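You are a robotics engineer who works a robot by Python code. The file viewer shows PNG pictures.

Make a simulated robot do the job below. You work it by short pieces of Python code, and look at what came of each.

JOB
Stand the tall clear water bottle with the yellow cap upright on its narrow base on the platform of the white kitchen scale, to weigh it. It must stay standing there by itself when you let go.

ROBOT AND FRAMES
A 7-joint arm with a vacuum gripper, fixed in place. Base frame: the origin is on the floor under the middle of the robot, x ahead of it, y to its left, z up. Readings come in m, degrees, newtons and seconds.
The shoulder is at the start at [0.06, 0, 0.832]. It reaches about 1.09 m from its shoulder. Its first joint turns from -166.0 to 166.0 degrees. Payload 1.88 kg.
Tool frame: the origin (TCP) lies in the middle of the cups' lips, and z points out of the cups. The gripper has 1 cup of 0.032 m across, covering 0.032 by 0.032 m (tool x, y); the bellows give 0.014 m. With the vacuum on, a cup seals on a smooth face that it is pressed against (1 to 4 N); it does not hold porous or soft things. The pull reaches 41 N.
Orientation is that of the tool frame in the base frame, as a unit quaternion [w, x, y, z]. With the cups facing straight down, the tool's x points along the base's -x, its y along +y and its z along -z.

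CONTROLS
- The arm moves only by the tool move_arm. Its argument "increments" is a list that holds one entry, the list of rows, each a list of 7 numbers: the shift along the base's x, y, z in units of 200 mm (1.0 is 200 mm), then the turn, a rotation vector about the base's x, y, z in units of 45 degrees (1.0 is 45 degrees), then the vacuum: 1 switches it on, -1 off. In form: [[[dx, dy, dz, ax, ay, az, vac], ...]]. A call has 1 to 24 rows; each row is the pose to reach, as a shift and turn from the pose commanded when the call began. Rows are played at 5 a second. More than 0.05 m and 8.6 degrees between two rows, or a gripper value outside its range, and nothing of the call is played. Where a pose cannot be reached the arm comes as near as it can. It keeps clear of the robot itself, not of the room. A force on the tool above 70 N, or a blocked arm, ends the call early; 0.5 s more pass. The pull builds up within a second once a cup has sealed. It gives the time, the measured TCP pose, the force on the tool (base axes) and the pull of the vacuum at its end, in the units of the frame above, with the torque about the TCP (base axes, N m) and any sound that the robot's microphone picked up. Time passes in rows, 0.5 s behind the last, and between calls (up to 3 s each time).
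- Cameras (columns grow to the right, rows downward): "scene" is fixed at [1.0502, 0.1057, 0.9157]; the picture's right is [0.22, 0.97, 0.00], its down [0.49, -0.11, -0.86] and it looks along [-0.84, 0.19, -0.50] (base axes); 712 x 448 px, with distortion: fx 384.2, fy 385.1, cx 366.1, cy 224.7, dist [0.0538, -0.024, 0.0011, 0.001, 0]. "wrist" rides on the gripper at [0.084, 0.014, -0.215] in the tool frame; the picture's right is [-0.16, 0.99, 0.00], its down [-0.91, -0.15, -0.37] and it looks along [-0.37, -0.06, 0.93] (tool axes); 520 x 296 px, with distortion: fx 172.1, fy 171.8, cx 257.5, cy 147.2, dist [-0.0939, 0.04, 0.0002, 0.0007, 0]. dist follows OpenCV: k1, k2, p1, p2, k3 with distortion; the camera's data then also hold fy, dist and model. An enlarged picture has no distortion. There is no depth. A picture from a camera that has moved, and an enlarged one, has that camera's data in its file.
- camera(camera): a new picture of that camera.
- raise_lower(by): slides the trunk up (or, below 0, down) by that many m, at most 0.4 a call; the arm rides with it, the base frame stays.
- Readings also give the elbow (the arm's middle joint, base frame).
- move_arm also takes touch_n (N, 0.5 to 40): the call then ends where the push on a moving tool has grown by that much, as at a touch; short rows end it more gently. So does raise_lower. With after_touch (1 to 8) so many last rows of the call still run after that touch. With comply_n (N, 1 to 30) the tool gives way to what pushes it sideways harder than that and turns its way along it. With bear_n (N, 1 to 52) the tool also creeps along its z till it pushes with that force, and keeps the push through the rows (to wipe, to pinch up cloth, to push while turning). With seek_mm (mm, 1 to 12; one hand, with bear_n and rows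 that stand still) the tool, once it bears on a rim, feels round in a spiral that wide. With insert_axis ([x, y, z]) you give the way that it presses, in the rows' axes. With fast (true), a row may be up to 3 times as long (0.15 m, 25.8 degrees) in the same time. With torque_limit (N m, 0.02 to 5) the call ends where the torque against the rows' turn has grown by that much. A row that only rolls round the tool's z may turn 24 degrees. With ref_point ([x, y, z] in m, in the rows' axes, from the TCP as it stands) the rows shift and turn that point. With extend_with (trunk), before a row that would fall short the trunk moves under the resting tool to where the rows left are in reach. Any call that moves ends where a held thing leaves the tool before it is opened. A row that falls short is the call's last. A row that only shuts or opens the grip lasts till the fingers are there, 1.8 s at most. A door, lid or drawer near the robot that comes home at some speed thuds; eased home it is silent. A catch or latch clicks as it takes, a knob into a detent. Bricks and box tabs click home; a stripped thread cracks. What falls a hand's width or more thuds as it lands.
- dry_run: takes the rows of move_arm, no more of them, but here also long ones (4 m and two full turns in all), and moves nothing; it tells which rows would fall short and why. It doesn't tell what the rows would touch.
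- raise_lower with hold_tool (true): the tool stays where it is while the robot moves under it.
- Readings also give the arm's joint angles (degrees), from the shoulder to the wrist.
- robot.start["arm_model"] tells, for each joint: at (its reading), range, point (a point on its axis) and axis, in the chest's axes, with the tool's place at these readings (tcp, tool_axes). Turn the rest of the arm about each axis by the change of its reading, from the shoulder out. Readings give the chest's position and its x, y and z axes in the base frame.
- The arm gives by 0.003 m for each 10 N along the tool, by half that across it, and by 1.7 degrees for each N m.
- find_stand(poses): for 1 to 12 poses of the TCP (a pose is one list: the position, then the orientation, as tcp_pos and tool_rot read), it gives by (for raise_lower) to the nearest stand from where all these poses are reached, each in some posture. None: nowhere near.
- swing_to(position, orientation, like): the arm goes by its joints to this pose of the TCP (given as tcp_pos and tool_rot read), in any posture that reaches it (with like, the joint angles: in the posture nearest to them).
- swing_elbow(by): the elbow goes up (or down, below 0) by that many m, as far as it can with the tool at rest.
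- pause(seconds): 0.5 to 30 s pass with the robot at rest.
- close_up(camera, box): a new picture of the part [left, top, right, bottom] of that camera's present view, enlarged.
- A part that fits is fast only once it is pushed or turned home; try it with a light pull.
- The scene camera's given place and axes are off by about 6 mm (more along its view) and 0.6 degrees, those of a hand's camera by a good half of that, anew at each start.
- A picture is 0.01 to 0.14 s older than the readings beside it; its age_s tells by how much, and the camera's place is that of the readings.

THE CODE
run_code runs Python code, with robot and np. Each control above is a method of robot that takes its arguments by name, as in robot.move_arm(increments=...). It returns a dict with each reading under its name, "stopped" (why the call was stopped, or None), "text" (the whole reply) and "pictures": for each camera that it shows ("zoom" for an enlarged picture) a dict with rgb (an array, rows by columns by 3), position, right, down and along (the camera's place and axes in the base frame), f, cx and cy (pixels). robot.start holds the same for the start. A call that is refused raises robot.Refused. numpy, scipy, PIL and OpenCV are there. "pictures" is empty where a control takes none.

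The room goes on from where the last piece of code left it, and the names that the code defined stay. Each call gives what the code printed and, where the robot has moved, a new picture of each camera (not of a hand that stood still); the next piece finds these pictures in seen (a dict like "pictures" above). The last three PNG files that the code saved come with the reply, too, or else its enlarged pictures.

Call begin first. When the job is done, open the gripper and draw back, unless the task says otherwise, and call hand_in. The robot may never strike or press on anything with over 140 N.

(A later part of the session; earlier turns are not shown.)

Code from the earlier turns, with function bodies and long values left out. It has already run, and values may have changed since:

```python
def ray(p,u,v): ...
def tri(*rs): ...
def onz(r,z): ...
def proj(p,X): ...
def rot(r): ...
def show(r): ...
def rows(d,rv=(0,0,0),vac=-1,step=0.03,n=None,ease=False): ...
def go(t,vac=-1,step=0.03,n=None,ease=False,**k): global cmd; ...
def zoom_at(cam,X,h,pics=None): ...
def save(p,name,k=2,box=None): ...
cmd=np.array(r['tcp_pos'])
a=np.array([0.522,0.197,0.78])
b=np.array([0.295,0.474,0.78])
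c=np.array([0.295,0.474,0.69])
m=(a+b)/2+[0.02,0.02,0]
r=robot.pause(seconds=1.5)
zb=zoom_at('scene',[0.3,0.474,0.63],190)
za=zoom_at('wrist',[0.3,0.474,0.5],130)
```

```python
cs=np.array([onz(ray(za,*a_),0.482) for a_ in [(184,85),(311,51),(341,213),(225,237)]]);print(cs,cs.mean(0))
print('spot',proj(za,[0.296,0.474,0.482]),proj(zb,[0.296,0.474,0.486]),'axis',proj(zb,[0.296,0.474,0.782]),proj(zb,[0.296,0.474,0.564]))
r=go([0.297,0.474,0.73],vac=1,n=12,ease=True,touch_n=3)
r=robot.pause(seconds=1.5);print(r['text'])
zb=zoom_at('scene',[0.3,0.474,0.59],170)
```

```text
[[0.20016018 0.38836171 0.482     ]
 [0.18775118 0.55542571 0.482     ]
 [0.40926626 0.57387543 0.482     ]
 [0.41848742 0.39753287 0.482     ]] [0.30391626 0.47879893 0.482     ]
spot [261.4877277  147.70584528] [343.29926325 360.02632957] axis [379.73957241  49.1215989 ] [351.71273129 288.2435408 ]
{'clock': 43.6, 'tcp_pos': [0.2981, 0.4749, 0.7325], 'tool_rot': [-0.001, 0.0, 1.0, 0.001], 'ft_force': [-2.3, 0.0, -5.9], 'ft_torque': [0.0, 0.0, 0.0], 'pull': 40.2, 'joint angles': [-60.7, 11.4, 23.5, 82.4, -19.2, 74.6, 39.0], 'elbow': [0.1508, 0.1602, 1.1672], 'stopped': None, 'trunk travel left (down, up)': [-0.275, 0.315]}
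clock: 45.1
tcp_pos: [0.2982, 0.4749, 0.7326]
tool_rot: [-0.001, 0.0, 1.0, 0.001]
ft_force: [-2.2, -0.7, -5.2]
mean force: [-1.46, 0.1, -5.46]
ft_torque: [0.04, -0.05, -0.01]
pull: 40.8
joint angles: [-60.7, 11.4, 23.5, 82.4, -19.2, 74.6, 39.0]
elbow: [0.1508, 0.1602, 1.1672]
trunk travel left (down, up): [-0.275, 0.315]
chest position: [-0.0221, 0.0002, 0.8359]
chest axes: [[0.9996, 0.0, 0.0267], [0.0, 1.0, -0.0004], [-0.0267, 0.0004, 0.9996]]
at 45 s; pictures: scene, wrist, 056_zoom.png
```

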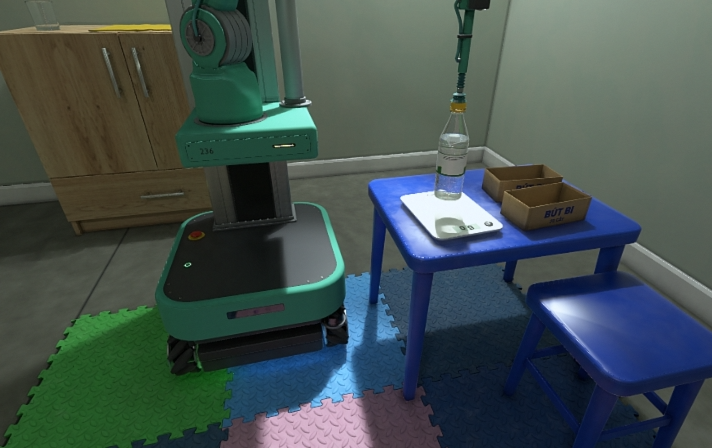

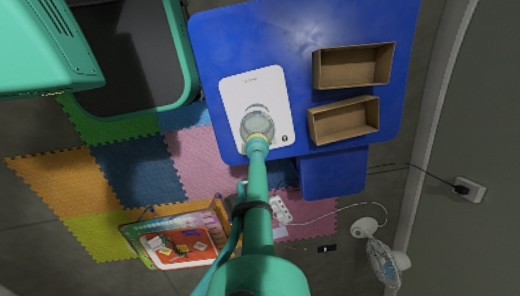

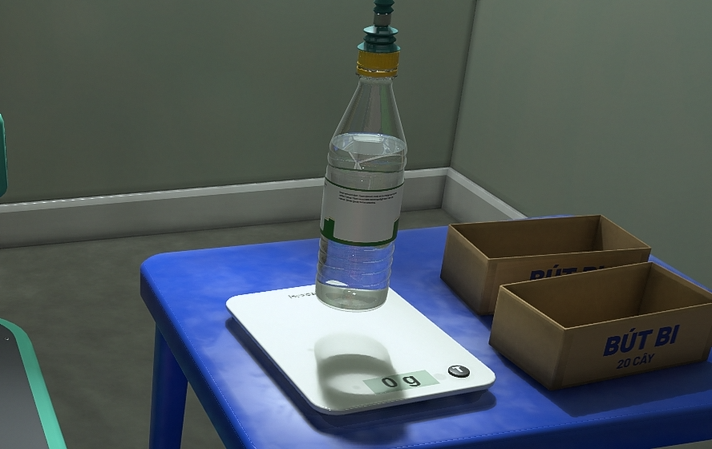

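```python
r=go(cmd+[0,0.001,-0.042],vac=1,n=24,touch_n=3.5)
r=robot.pause(seconds=1.5);print(r['text'])
zb=zoom_at('scene',[0.3,0.474,0.58],160)
```

```text
{'clock': 50.3, 'tcp_pos': [0.2985, 0.4743, 0.6954], 'tool_rot': [-0.001, 0.0, 1.0, 0.001], 'ft_force': [-1.9, 0.1, -5.5], 'ft_torque': [0.01, -0.02, -0.04], 'pull': 40.6, 'joint angles': [-60.8, 12.4, 26.0, 83.4, -17.3, 69.2, 40.8], 'elbow': [0.1558, 0.1726, 1.1518], 'stopped': "stopped in row 24: the force on the tool changed by as much as was asked; the commanded pose now lies on the row's line, as far along as the tool got", 'trunk travel left (down, up)': [-0.275, 0.315]}
clock: 51.8
tcp_pos: [0.2981, 0.4735, 0.6954]
tool_rot: [-0.001, 0.0, 1.0, 0.001]
ft_force: [-2.5, 0.5, -4.5]
mean force: [-1.42, 0.18, -5.33]
ft_torque: [-0.01, -0.05, 0.02]
pull: 39.7
joint angles: [-60.8, 12.5, 25.9, 83.3, -17.3, 69.2, 40.8]
elbow: [0.1558, 0.1726, 1.1518]
trunk travel left (down, up): [-0.275, 0.315]
chest position: [-0.0221, 0.0002, 0.8359]
chest axes: [[0.9996, 0.0, 0.0267], [0.0, 1.0, -0.0004], [-0.0267, 0.0004, 0.9996]]
at 52 s; pictures: scene, wrist, 061_zoom.png
```

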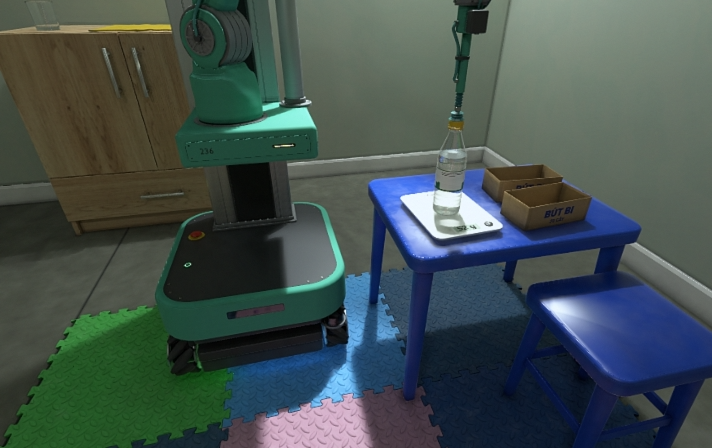

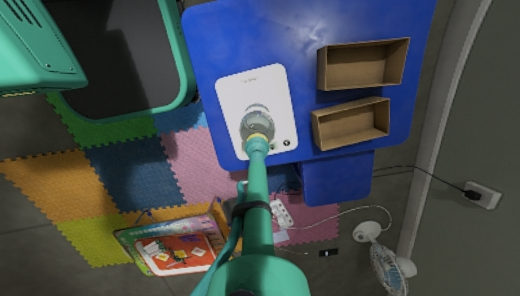

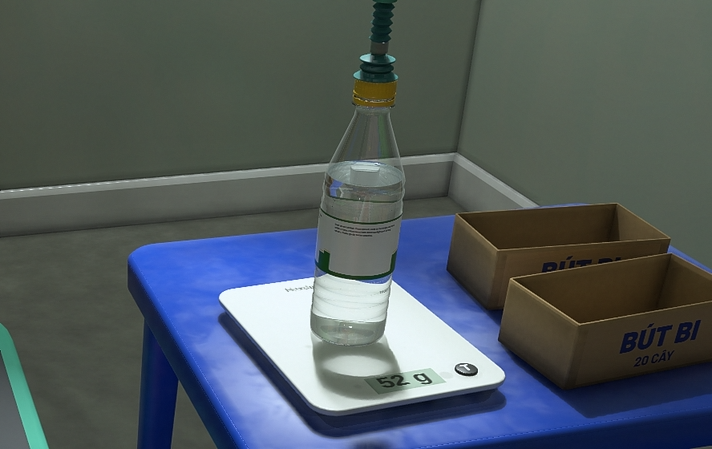

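```python
import re
def mf(r):
    return np.array(eval(re.search(r'mean force: (\[.*?\])',r['text']).group(1)))
for i in range(8):
    r=robot.move_arm(increments=[rows([0,0,-0.0007],vac=1,n=2)])
    r=robot.pause(seconds=1);f=mf(r);print(r['tcp_pos'],f,r['ft_torque'],r['pull'])
    if f[2]>-1.0:break
zb=zoom_at('scene',[0.3,0.474,0.58],160)
```

```text
[0.2981, 0.4735, 0.6954] [-1.44 -0.05 -4.97] [-0.04, 0.01, 0.01] 40.5
[0.299, 0.4758, 0.6957] [-0.81  0.29 -1.59] [-0.01, -0.09, -0.02] 40.9
[0.2992, 0.476, 0.6956] [-0.64 -0.01 -0.89] [0.0, -0.05, -0.01] 40.6
at 57 s; pictures: scene, wrist, 070_zoom.png
```

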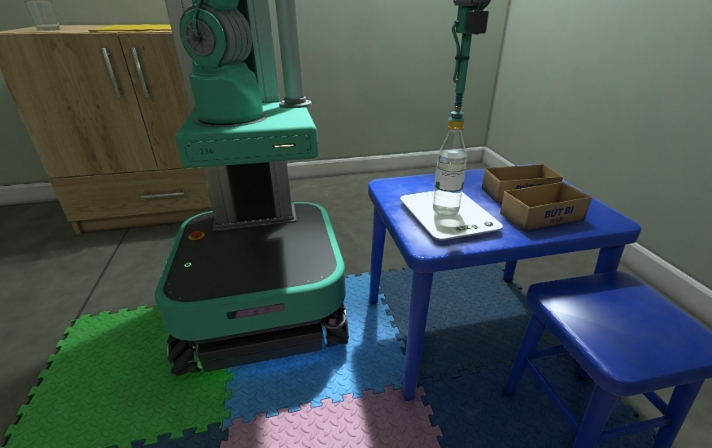

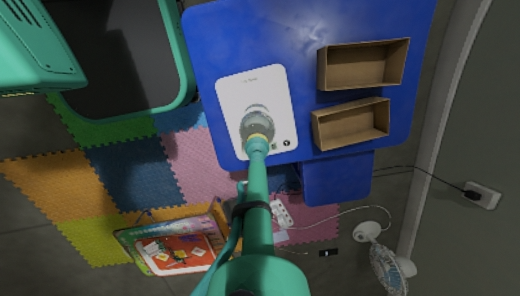

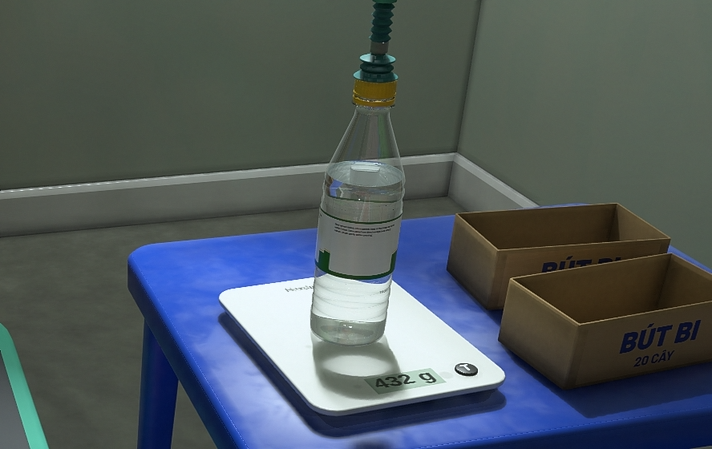

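```python
r=robot.move_arm(increments=[[[0,0,0,0,0,0,-1]]*6]);show(r)
r=robot.pause(seconds=1);show(r)
if r['pull']<1:
    cmd=np.array(r['tcp_pos'])
    r=go(cmd+[0,0,0.03],vac=-1,n=12,ease=True)
zb=zoom_at('scene',[0.3,0.474,0.59],170)
```

```text
{'clock': 58.9, 'tcp_pos': [0.2973, 0.4755, 0.6933], 'tool_rot': [0.001, 0.0, 1.0, 0.002], 'ft_force': [0.3, 0.5, 0.4], 'ft_torque': [0.03, -0.02, -0.01], 'pull': 0.1, 'joint angles': [-61.0, 12.2, 26.2, 83.7, -17.3, 68.7, 41.2], 'elbow': [0.1535, 0.1724, 1.1578], 'stopped': None, 'trunk travel left (down, up)': [-0.275, 0.315]}
{'clock': 59.9, 'tcp_pos': [0.2973, 0.4756, 0.6932], 'tool_rot': [0.0, 0.0, 1.0, 0.001], 'ft_force': [0.6, 0.5, 1.3], 'ft_torque': [0.02, 0.05, 0.01], 'pull': 0.2, 'joint angles': [-61.0, 12.2, 26.2, 83.7, -17.3, 68.7, 41.2], 'elbow': [0.1535, 0.1724, 1.1578], 'stopped': None, 'trunk travel left (down, up)': [-0.275, 0.315]}
{'clock': 62.5, 'tcp_pos': [0.2972, 0.4763, 0.7238], 'tool_rot': [0.001, 0.0, 1.0, 0.002], 'ft_force': [0.2, -0.4, 0.3], 'ft_torque': [0.01, -0.01, -0.02], 'pull': 0.1, 'joint angles': [-60.9, 11.4, 24.2, 82.8, -18.8, 73.1, 39.8], 'elbow': [0.152, 0.1642, 1.1636], 'stopped': None, 'trunk travel left (down, up)': [-0.275, 0.315]}
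at 63 s; pictures: scene, wrist, 076_zoom.png
```

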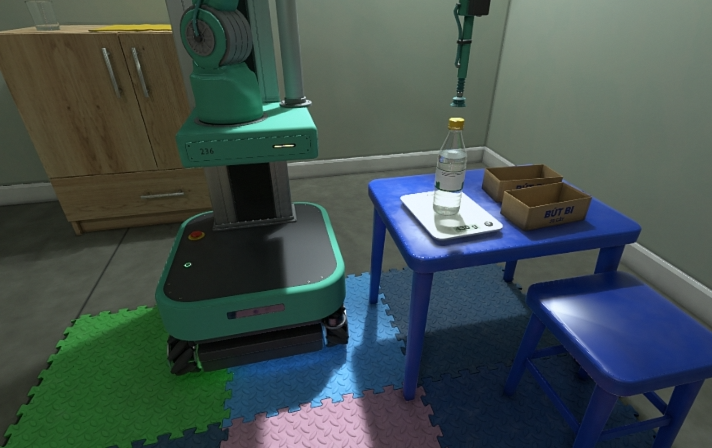

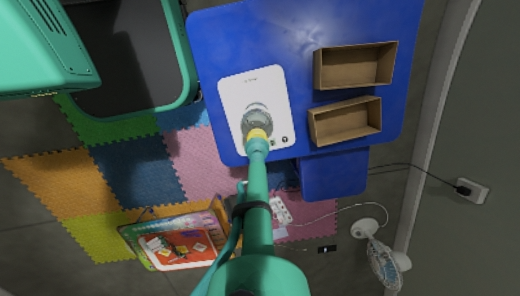

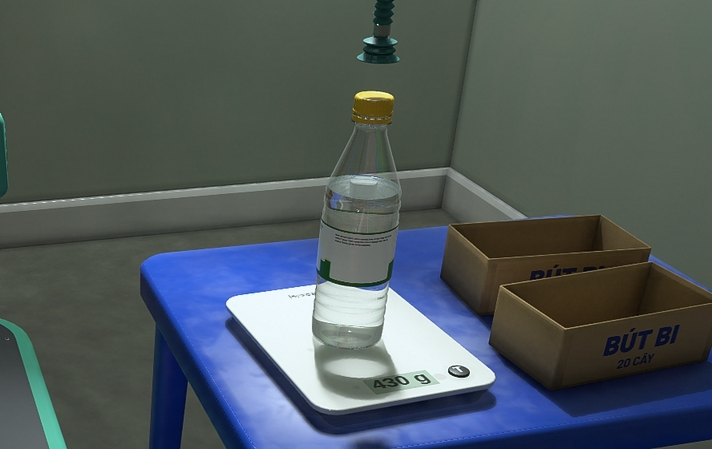

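```python
r=go(cmd+[0,0,0.12],n=10,ease=True)
r=go([0.47,0.28,0.86],n=14,ease=True)
r=robot.pause(seconds=5)
zb=zoom_at('scene',[0.3,0.474,0.59],170)
za=zoom_at('wrist',[0.3,0.474,0.55],130)
```

```text
{'clock': 64.9, 'tcp_pos': [0.2967, 0.4744, 0.8424], 'tool_rot': [0.0, 0.0, 1.0, 0.001], 'ft_force': [0.4, -1.0, -0.8], 'ft_torque': [0.02, -0.04, -0.01], 'pull': 0.1, 'joint angles': [-60.6, 10.8, 15.7, 76.9, -26.0, 92.1, 32.8], 'elbow': [0.1388, 0.1392, 1.1875], 'stopped': None, 'trunk travel left (down, up)': [-0.275, 0.315]}
{'clock': 68.2, 'tcp_pos': [0.4684, 0.2789, 0.8604], 'tool_rot': [0.0, 0.0, 1.0, 0.001], 'ft_force': [-0.2, -0.1, -0.4], 'ft_torque': [0.0, 0.01, 0.01], 'pull': 0.1, 'joint angles': [-32.3, 7.5, 14.8, 80.9, -26.9, 93.2, 4.3], 'elbow': [0.1755, 0.0733, 1.1977], 'stopped': None, 'trunk travel left (down, up)': [-0.275, 0.315]}
at 73 s; pictures: scene, wrist, 082_zoom.png, 084_zoom.png
```

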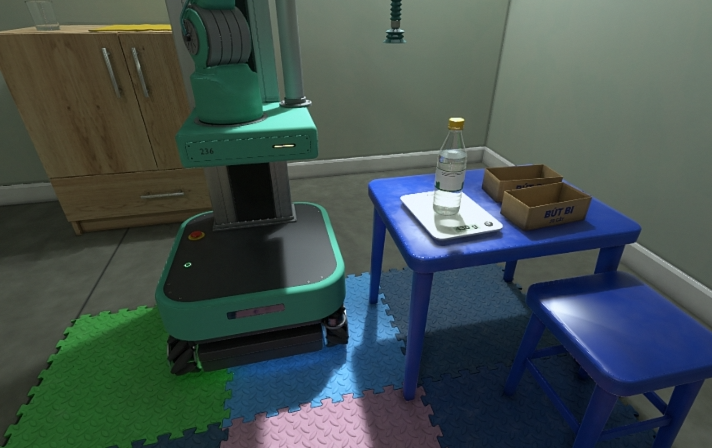

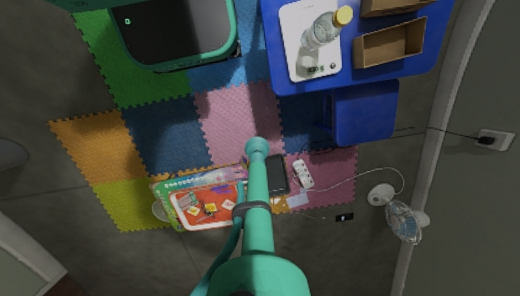

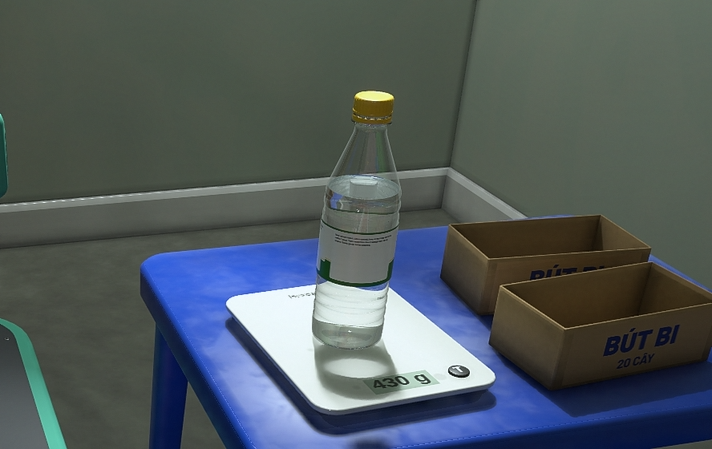

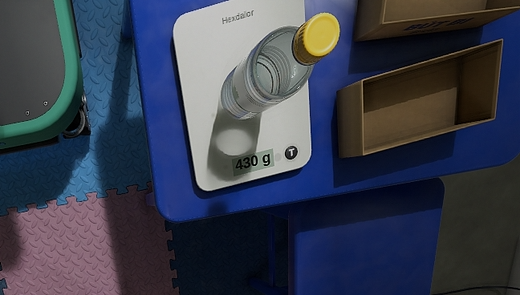

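Request:
hand_in()

```text
Handed in.
```

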